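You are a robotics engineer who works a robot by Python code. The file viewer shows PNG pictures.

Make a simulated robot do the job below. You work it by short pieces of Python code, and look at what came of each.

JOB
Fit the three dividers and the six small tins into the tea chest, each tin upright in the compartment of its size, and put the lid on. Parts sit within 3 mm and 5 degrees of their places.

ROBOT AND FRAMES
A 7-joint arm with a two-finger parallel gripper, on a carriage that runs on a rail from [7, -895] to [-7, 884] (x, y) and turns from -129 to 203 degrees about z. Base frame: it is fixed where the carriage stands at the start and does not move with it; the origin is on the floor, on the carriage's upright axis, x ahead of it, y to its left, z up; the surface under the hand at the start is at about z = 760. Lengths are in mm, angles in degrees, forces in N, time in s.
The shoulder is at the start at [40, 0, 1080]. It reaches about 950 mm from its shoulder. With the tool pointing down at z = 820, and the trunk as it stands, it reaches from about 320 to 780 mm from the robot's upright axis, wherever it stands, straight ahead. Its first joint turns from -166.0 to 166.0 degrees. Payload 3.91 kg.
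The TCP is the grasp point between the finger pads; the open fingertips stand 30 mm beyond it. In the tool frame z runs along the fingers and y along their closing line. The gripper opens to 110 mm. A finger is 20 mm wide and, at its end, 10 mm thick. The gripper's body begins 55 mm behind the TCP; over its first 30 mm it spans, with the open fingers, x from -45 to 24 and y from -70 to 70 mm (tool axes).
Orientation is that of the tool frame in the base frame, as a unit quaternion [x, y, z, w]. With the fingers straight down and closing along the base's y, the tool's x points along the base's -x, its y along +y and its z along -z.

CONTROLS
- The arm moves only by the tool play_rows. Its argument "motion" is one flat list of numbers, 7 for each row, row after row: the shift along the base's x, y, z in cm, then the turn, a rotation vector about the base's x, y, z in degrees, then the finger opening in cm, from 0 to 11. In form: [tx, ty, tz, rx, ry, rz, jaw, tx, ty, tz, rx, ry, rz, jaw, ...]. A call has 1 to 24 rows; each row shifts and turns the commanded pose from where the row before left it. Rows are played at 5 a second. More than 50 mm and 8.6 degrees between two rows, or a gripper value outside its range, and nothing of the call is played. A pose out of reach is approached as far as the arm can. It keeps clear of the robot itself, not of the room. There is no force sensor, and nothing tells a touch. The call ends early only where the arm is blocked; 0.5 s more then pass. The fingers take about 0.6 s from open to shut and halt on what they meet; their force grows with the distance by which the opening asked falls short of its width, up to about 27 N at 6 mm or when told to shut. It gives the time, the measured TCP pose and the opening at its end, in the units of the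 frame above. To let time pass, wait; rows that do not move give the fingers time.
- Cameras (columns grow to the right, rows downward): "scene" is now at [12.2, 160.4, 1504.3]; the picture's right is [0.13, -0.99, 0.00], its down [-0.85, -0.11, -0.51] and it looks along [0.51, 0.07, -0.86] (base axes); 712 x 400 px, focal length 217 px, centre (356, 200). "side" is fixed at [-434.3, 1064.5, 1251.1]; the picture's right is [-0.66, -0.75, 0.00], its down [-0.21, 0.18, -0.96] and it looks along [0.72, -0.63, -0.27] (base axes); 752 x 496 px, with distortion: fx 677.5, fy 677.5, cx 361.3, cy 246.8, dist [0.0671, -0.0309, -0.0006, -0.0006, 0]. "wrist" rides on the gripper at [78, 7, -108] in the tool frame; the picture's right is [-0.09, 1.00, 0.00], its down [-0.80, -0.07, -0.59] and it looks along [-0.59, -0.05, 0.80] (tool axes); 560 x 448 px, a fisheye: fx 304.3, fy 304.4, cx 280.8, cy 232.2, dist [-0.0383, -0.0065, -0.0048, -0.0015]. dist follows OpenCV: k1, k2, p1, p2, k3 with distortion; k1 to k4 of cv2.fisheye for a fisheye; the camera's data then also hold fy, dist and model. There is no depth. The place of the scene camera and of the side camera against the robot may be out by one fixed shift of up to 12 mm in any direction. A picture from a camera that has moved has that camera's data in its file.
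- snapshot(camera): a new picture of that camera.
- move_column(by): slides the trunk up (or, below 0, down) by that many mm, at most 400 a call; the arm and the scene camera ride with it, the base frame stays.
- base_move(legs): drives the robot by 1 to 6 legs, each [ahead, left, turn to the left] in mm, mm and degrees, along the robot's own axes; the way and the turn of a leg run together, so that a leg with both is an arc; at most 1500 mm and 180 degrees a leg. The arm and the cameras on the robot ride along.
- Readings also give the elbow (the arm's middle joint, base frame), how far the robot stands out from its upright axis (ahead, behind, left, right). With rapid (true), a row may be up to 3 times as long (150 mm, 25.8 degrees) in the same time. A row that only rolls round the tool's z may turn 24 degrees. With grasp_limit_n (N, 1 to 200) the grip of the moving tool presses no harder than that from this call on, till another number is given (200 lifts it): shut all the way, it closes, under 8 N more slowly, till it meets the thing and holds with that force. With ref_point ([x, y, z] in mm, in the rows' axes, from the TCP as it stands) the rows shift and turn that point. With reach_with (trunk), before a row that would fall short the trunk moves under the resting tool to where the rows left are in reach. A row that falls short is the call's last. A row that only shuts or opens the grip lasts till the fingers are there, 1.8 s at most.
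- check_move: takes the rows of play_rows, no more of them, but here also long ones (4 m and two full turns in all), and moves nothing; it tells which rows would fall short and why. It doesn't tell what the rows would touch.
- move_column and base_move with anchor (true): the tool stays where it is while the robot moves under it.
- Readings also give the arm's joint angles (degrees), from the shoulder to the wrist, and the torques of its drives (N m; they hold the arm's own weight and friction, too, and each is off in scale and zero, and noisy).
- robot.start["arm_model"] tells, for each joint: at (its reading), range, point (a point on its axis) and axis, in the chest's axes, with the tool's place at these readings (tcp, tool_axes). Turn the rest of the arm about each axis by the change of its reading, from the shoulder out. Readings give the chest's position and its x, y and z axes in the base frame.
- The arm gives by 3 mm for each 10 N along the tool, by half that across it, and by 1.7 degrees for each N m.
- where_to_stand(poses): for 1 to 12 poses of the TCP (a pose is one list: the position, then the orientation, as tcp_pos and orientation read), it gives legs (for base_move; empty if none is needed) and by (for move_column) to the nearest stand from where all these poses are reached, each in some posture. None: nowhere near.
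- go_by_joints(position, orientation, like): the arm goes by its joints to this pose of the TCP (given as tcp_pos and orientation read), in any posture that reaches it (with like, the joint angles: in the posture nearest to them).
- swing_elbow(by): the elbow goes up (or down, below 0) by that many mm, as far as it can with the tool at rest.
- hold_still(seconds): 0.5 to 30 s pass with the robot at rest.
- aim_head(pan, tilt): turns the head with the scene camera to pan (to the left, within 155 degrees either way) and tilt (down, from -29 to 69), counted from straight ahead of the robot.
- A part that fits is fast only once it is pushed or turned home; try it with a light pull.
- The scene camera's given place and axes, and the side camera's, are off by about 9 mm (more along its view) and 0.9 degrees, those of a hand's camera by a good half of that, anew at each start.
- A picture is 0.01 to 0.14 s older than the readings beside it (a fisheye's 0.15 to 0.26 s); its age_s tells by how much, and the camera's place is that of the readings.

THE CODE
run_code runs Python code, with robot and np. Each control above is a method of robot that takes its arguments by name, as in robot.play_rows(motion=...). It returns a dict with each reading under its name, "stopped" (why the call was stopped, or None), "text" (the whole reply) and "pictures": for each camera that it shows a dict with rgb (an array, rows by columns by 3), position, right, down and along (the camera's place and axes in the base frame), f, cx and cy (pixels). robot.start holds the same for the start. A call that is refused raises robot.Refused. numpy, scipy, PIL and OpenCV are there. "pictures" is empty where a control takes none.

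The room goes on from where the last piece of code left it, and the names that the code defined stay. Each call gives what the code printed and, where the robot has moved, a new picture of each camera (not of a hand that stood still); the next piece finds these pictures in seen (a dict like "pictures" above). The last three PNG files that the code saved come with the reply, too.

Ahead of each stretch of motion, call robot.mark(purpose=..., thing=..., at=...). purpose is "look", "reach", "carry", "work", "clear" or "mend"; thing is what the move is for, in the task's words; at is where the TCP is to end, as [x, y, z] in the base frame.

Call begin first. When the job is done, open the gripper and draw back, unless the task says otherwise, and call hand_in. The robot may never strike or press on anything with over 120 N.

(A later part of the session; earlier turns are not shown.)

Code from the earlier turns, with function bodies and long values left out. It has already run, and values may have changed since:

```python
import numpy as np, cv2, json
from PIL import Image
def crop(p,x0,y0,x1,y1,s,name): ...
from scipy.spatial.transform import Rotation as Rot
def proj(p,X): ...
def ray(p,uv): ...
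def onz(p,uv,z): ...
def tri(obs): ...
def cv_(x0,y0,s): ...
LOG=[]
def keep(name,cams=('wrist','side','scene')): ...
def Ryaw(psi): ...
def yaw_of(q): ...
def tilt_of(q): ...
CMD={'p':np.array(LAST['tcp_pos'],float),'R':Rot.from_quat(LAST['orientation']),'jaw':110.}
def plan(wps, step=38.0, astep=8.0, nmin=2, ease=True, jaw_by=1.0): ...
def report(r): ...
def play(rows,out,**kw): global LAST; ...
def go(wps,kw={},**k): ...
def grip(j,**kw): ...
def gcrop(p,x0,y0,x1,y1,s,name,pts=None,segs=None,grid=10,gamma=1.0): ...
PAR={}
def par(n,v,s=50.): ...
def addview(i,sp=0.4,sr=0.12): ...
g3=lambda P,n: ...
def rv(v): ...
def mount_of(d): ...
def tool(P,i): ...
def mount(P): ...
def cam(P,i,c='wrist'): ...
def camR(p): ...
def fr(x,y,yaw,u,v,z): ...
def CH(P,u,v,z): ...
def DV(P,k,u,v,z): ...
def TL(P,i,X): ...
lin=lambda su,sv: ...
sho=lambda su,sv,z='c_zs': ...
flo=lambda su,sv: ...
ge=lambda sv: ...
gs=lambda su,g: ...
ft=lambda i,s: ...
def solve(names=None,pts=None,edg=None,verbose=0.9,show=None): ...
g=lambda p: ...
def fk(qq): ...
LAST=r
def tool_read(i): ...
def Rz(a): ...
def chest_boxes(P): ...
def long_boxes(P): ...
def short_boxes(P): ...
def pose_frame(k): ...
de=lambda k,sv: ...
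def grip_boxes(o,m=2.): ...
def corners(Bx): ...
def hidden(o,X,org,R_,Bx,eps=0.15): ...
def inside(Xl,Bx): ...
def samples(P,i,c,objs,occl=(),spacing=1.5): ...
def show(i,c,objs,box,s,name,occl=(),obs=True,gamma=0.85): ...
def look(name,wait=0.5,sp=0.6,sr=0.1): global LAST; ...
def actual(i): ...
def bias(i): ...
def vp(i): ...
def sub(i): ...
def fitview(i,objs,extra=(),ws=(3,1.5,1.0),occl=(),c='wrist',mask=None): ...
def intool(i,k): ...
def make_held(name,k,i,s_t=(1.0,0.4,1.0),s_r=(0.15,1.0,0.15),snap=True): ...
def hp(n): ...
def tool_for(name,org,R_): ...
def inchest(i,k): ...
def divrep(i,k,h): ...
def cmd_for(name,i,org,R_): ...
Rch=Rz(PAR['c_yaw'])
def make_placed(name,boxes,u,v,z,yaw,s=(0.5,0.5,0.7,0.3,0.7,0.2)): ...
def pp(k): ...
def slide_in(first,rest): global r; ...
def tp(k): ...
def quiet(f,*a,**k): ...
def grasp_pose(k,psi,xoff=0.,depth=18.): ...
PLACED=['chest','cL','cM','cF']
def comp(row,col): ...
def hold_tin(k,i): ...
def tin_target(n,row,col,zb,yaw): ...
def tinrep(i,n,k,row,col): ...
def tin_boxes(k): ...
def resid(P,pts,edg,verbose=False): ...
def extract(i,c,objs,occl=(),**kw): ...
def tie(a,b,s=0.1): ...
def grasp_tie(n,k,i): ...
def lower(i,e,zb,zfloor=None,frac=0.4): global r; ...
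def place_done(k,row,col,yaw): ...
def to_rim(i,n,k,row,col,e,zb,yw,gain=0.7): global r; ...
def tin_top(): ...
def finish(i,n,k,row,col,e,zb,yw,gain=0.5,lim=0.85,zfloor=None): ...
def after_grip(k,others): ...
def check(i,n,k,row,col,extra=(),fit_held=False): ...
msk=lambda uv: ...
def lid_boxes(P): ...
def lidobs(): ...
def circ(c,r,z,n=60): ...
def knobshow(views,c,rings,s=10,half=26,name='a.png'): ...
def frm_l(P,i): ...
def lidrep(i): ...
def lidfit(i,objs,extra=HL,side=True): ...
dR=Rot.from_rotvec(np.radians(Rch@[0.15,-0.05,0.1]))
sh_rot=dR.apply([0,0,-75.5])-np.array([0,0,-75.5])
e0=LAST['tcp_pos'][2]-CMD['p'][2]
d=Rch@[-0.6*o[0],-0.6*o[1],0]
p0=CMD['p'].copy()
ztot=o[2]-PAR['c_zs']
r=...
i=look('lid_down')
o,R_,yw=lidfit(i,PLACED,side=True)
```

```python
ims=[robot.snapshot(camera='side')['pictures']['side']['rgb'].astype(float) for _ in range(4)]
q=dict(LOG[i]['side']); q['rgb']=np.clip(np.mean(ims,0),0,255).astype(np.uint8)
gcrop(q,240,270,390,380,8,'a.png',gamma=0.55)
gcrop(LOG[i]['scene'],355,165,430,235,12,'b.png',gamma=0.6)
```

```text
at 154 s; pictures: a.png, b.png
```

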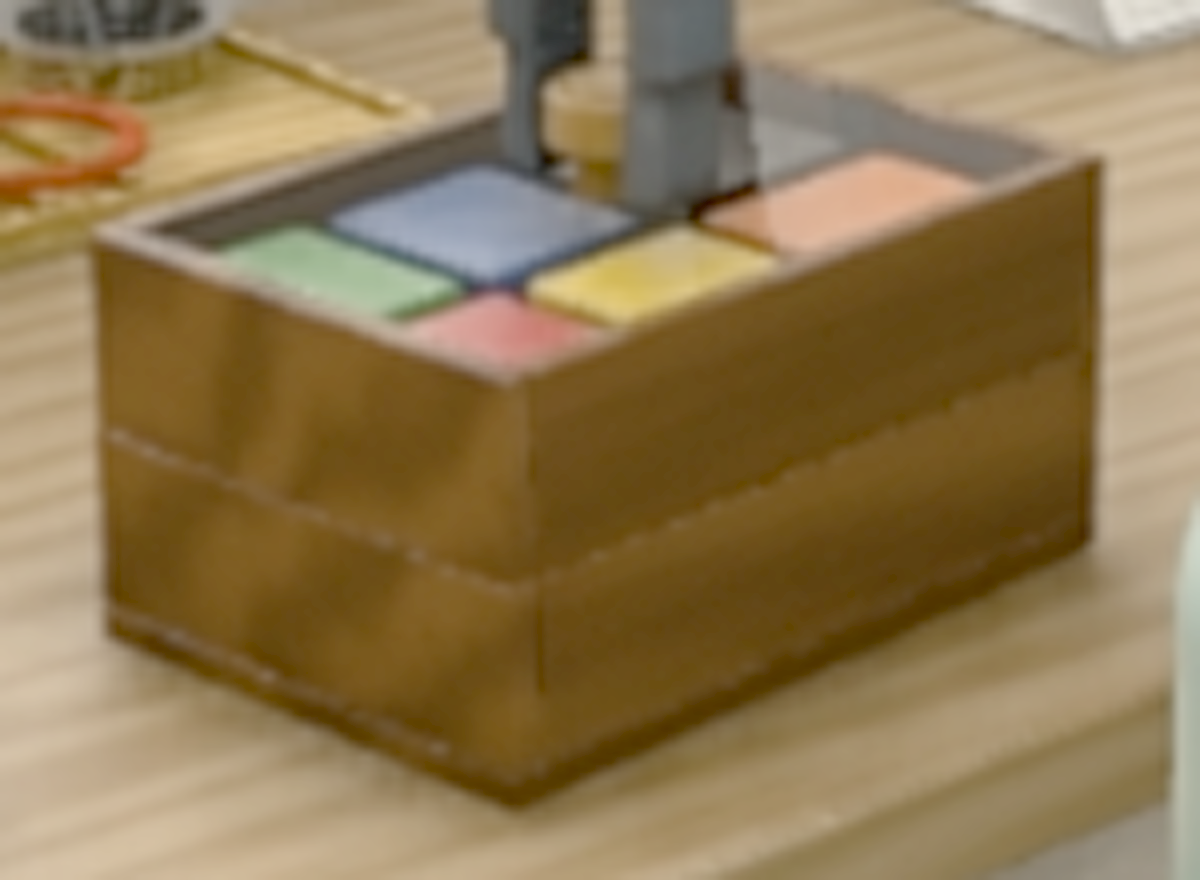

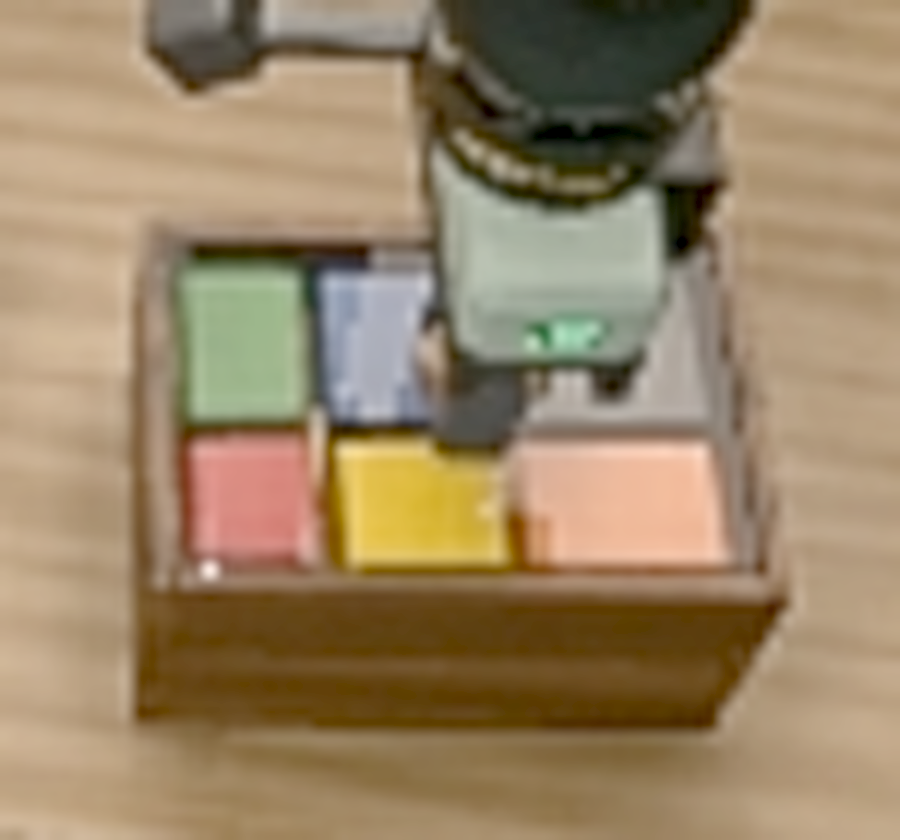

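```python
p0=CMD['p'].copy()
end=p0+[0,0,135]
robot.mark(purpose="clear",thing="lid",at=[float(x) for x in end])
Rc_=CMD['R']
zs=[3.5,4.0,4.5,16,42,74,104,126,135]; js=[0,40,50,60,68,76,80,80,80]
out=[(p0+[0,0,z],Rc_,float(j)) for z,j in zip(zs,js)]
rows=np.array([[0,0,dz/10,0,0,0,j/10] for dz,j in zip(np.diff([0]+zs),js)])
r=play(rows,out)
i=look('final')
make_placed('clid',lid_boxes,0,0,PAR['c_zs']-PAR['c_zt']+0.5,0,s=(1.5,1.5,2,1.5,1,1))
for w in (2.5,1.5,1.2):
    extract(i,'wrist',['clid']+PLACED[4:],occl=PLACED[:4],w=w); extract(i,'side',['chest','clid'],occl=PLACED[1:],w=min(w,1.5))
    nm=vp(i)+[f'clid_{a}' for a in ('u','v','z','yaw','lean','pitch')]
    if w==1.2: solve(nm,[],sub(i))
    else: quiet(solve,nm,[],sub(i),verbose=0)
print('lid bottom z',PAR['c_zt']+PAR['clid_z'],'shoulder',PAR['c_zs'])
gcrop(LOG[i]['side'],240,270,390,380,8,'a.png',gamma=0.6)
show(i,'wrist',['clid']+PLACED[4:],(170,80,370,290),5,'b.png',occl=PLACED[:4],obs=False)
s0=LOG[1]['side']['rgb']; s1=LOG[i]['side']['rgb']
Image.fromarray(np.vstack([np.hstack([s0,s1]),np.hstack([cv2.resize(LOG[1]['scene']['rgb'],(752,422)),cv2.resize(LOG[i]['scene']['rgb'],(752,422))])])).save('c.png')
```

```text
t 156.7 stopped None tcp [424.3, 401.2, 1018.1] yaw -81.73 tilt [0.21 0.42] open 79.9
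   cmd [ 424.97  401.78 1015.07] yaw -81.59 tilt [0.32 0.35] err [-0.67 -0.58  3.03] q [-0.2, 11.0, 11.8, 123.2, -2.7, 45.7, 95.3] tau [-1.45, -13.21, -0.79, -6.31, 0.06, -0.04, -0.06]
view 55 final
t 157.2 stopped None tcp [422.8, 401.5, 1018.2] yaw -81.73 tilt [0.21 0.42] open 79.9
   cmd [ 424.97  401.78 1015.07] yaw -81.59 tilt [0.32 0.35] err [-2.17 -0.28  3.13] q [-0.3, 11.0, 11.8, 123.3, -2.7, 45.7, 95.3] tau [-1.14, -12.56, -0.83, -7.21, 0.07, -0.16, -0.06]
[55w clid n757 0.37] [55w cyellow n29 0.33] [55w corange n51 0.36] [55w cred n36 0.52] [55w cgreen n53 0.61] [55w cblack n20 1.03] [55w cblue n37 0.42] [55s chest n115 0.33] [55s clid n34 0.28] rms 0.2892622938806479 n 1132 its 2
v55_tx=0.09(0.29)  v55_ty=-0.10(0.29)  v55_tz=-0.05(0.35)  v55_rx=0.03(0.09)  v55_ry=-0.02(0.09)  v55_rz=0.11(0.07)  clid_u=-0.32(0.22)  clid_v=0.13(0.19)  clid_z=-6.65(0.39)  clid_yaw=0.17(0.11)  clid_lean=-0.28(0.35)  clid_pitch=-0.15(0.22)
lid bottom z 810.8257872806411 shoulder 809.1850080301498
box [170, 80, 370, 290] 5
at 157 s; pictures: scene, wrist, side, a.png, b.png, c.png
```

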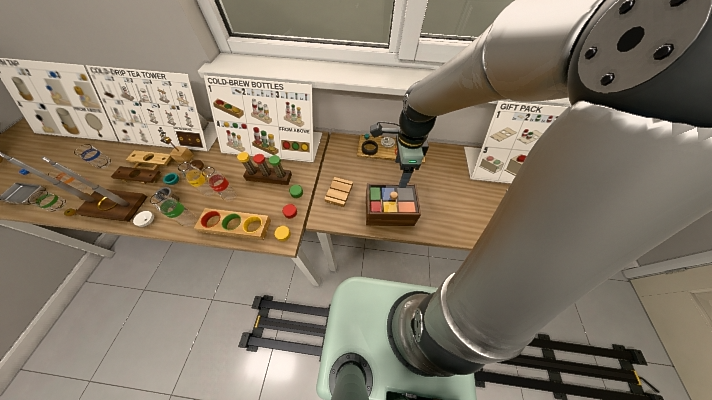

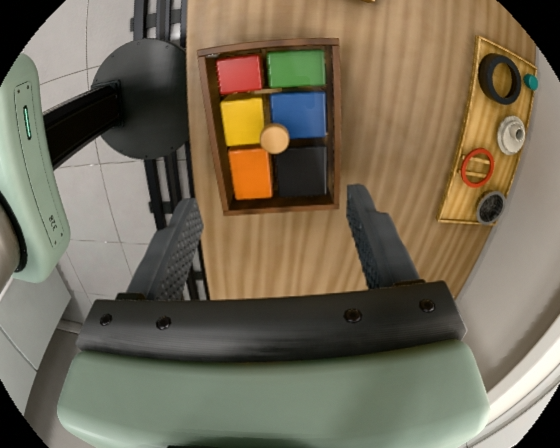

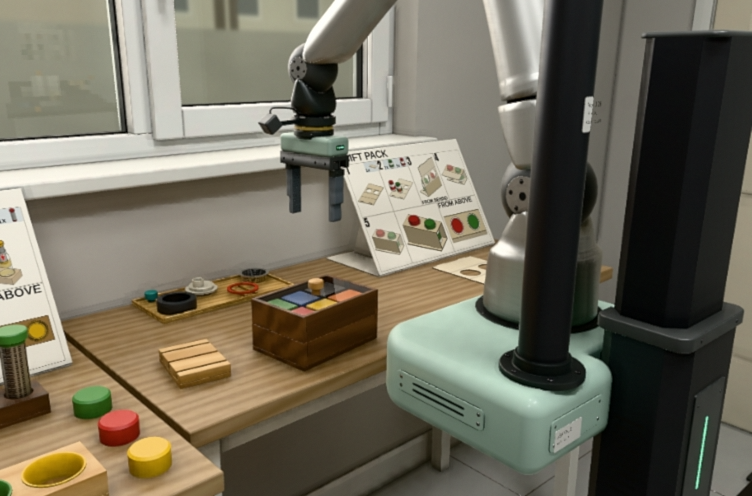

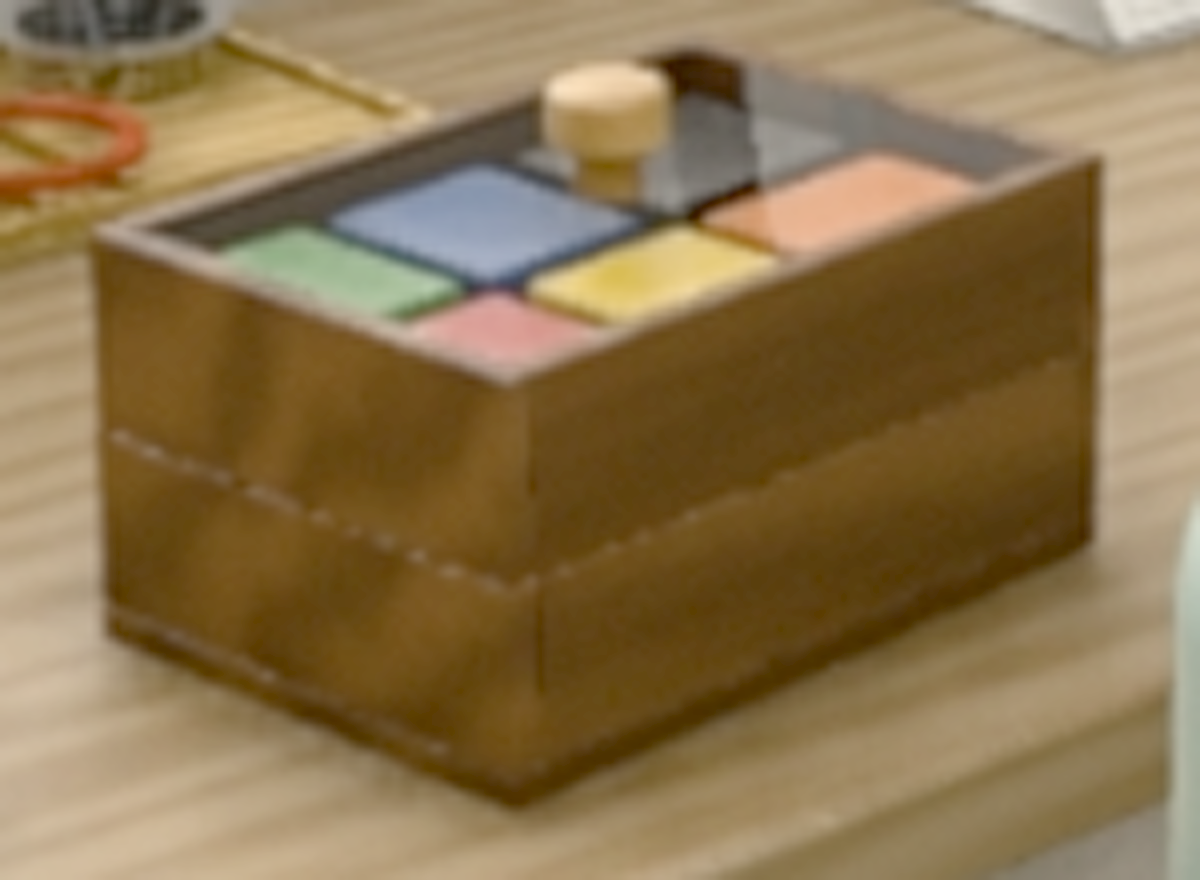

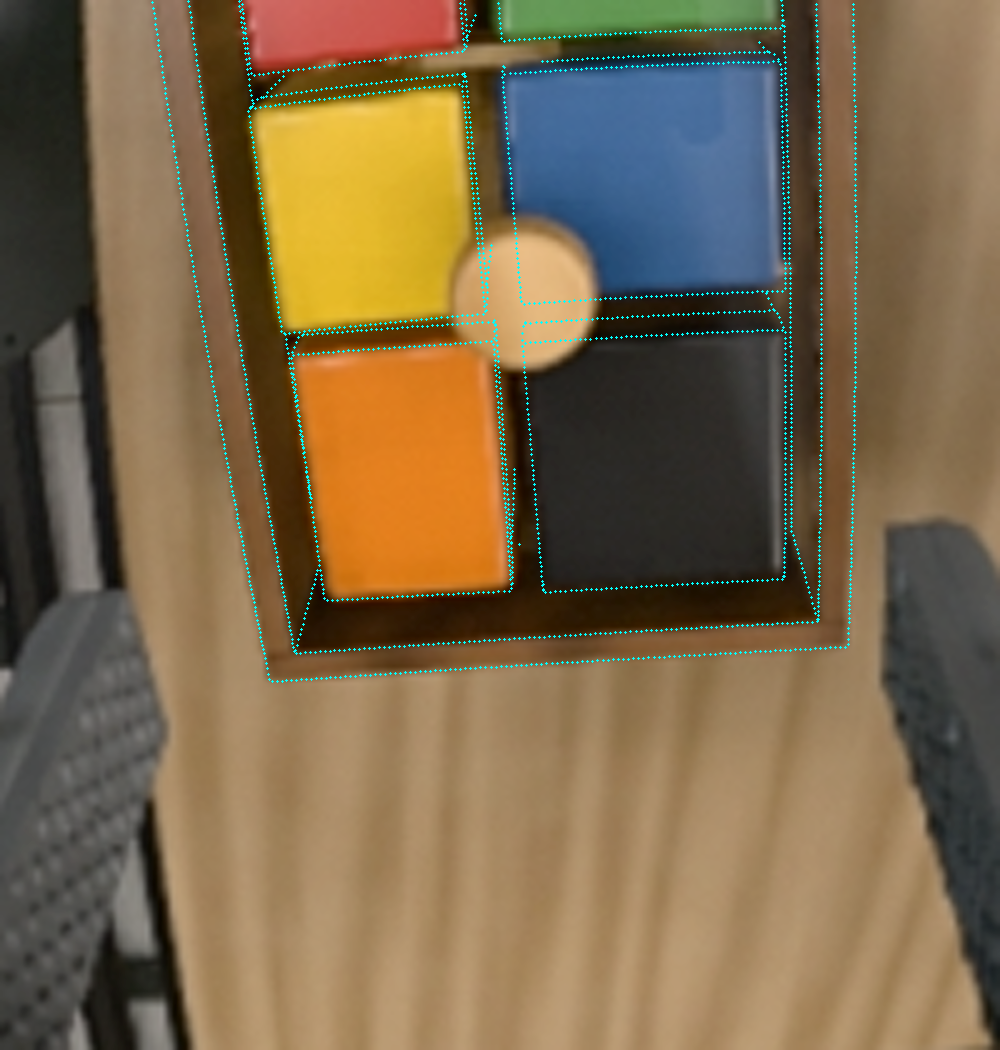

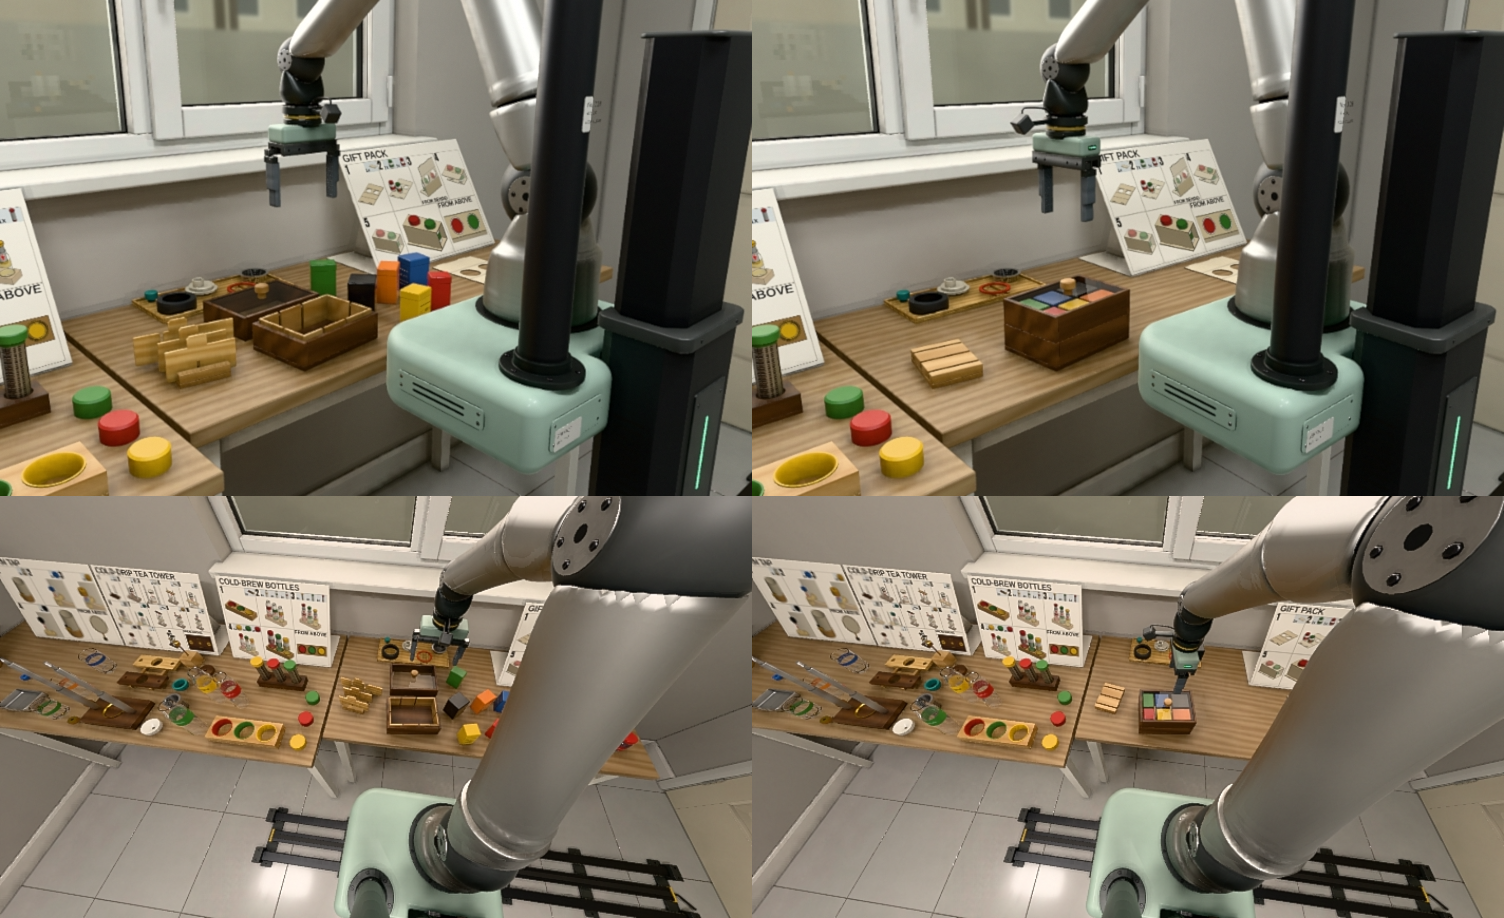

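Request:
hand_in()

```text
Handed in.
```

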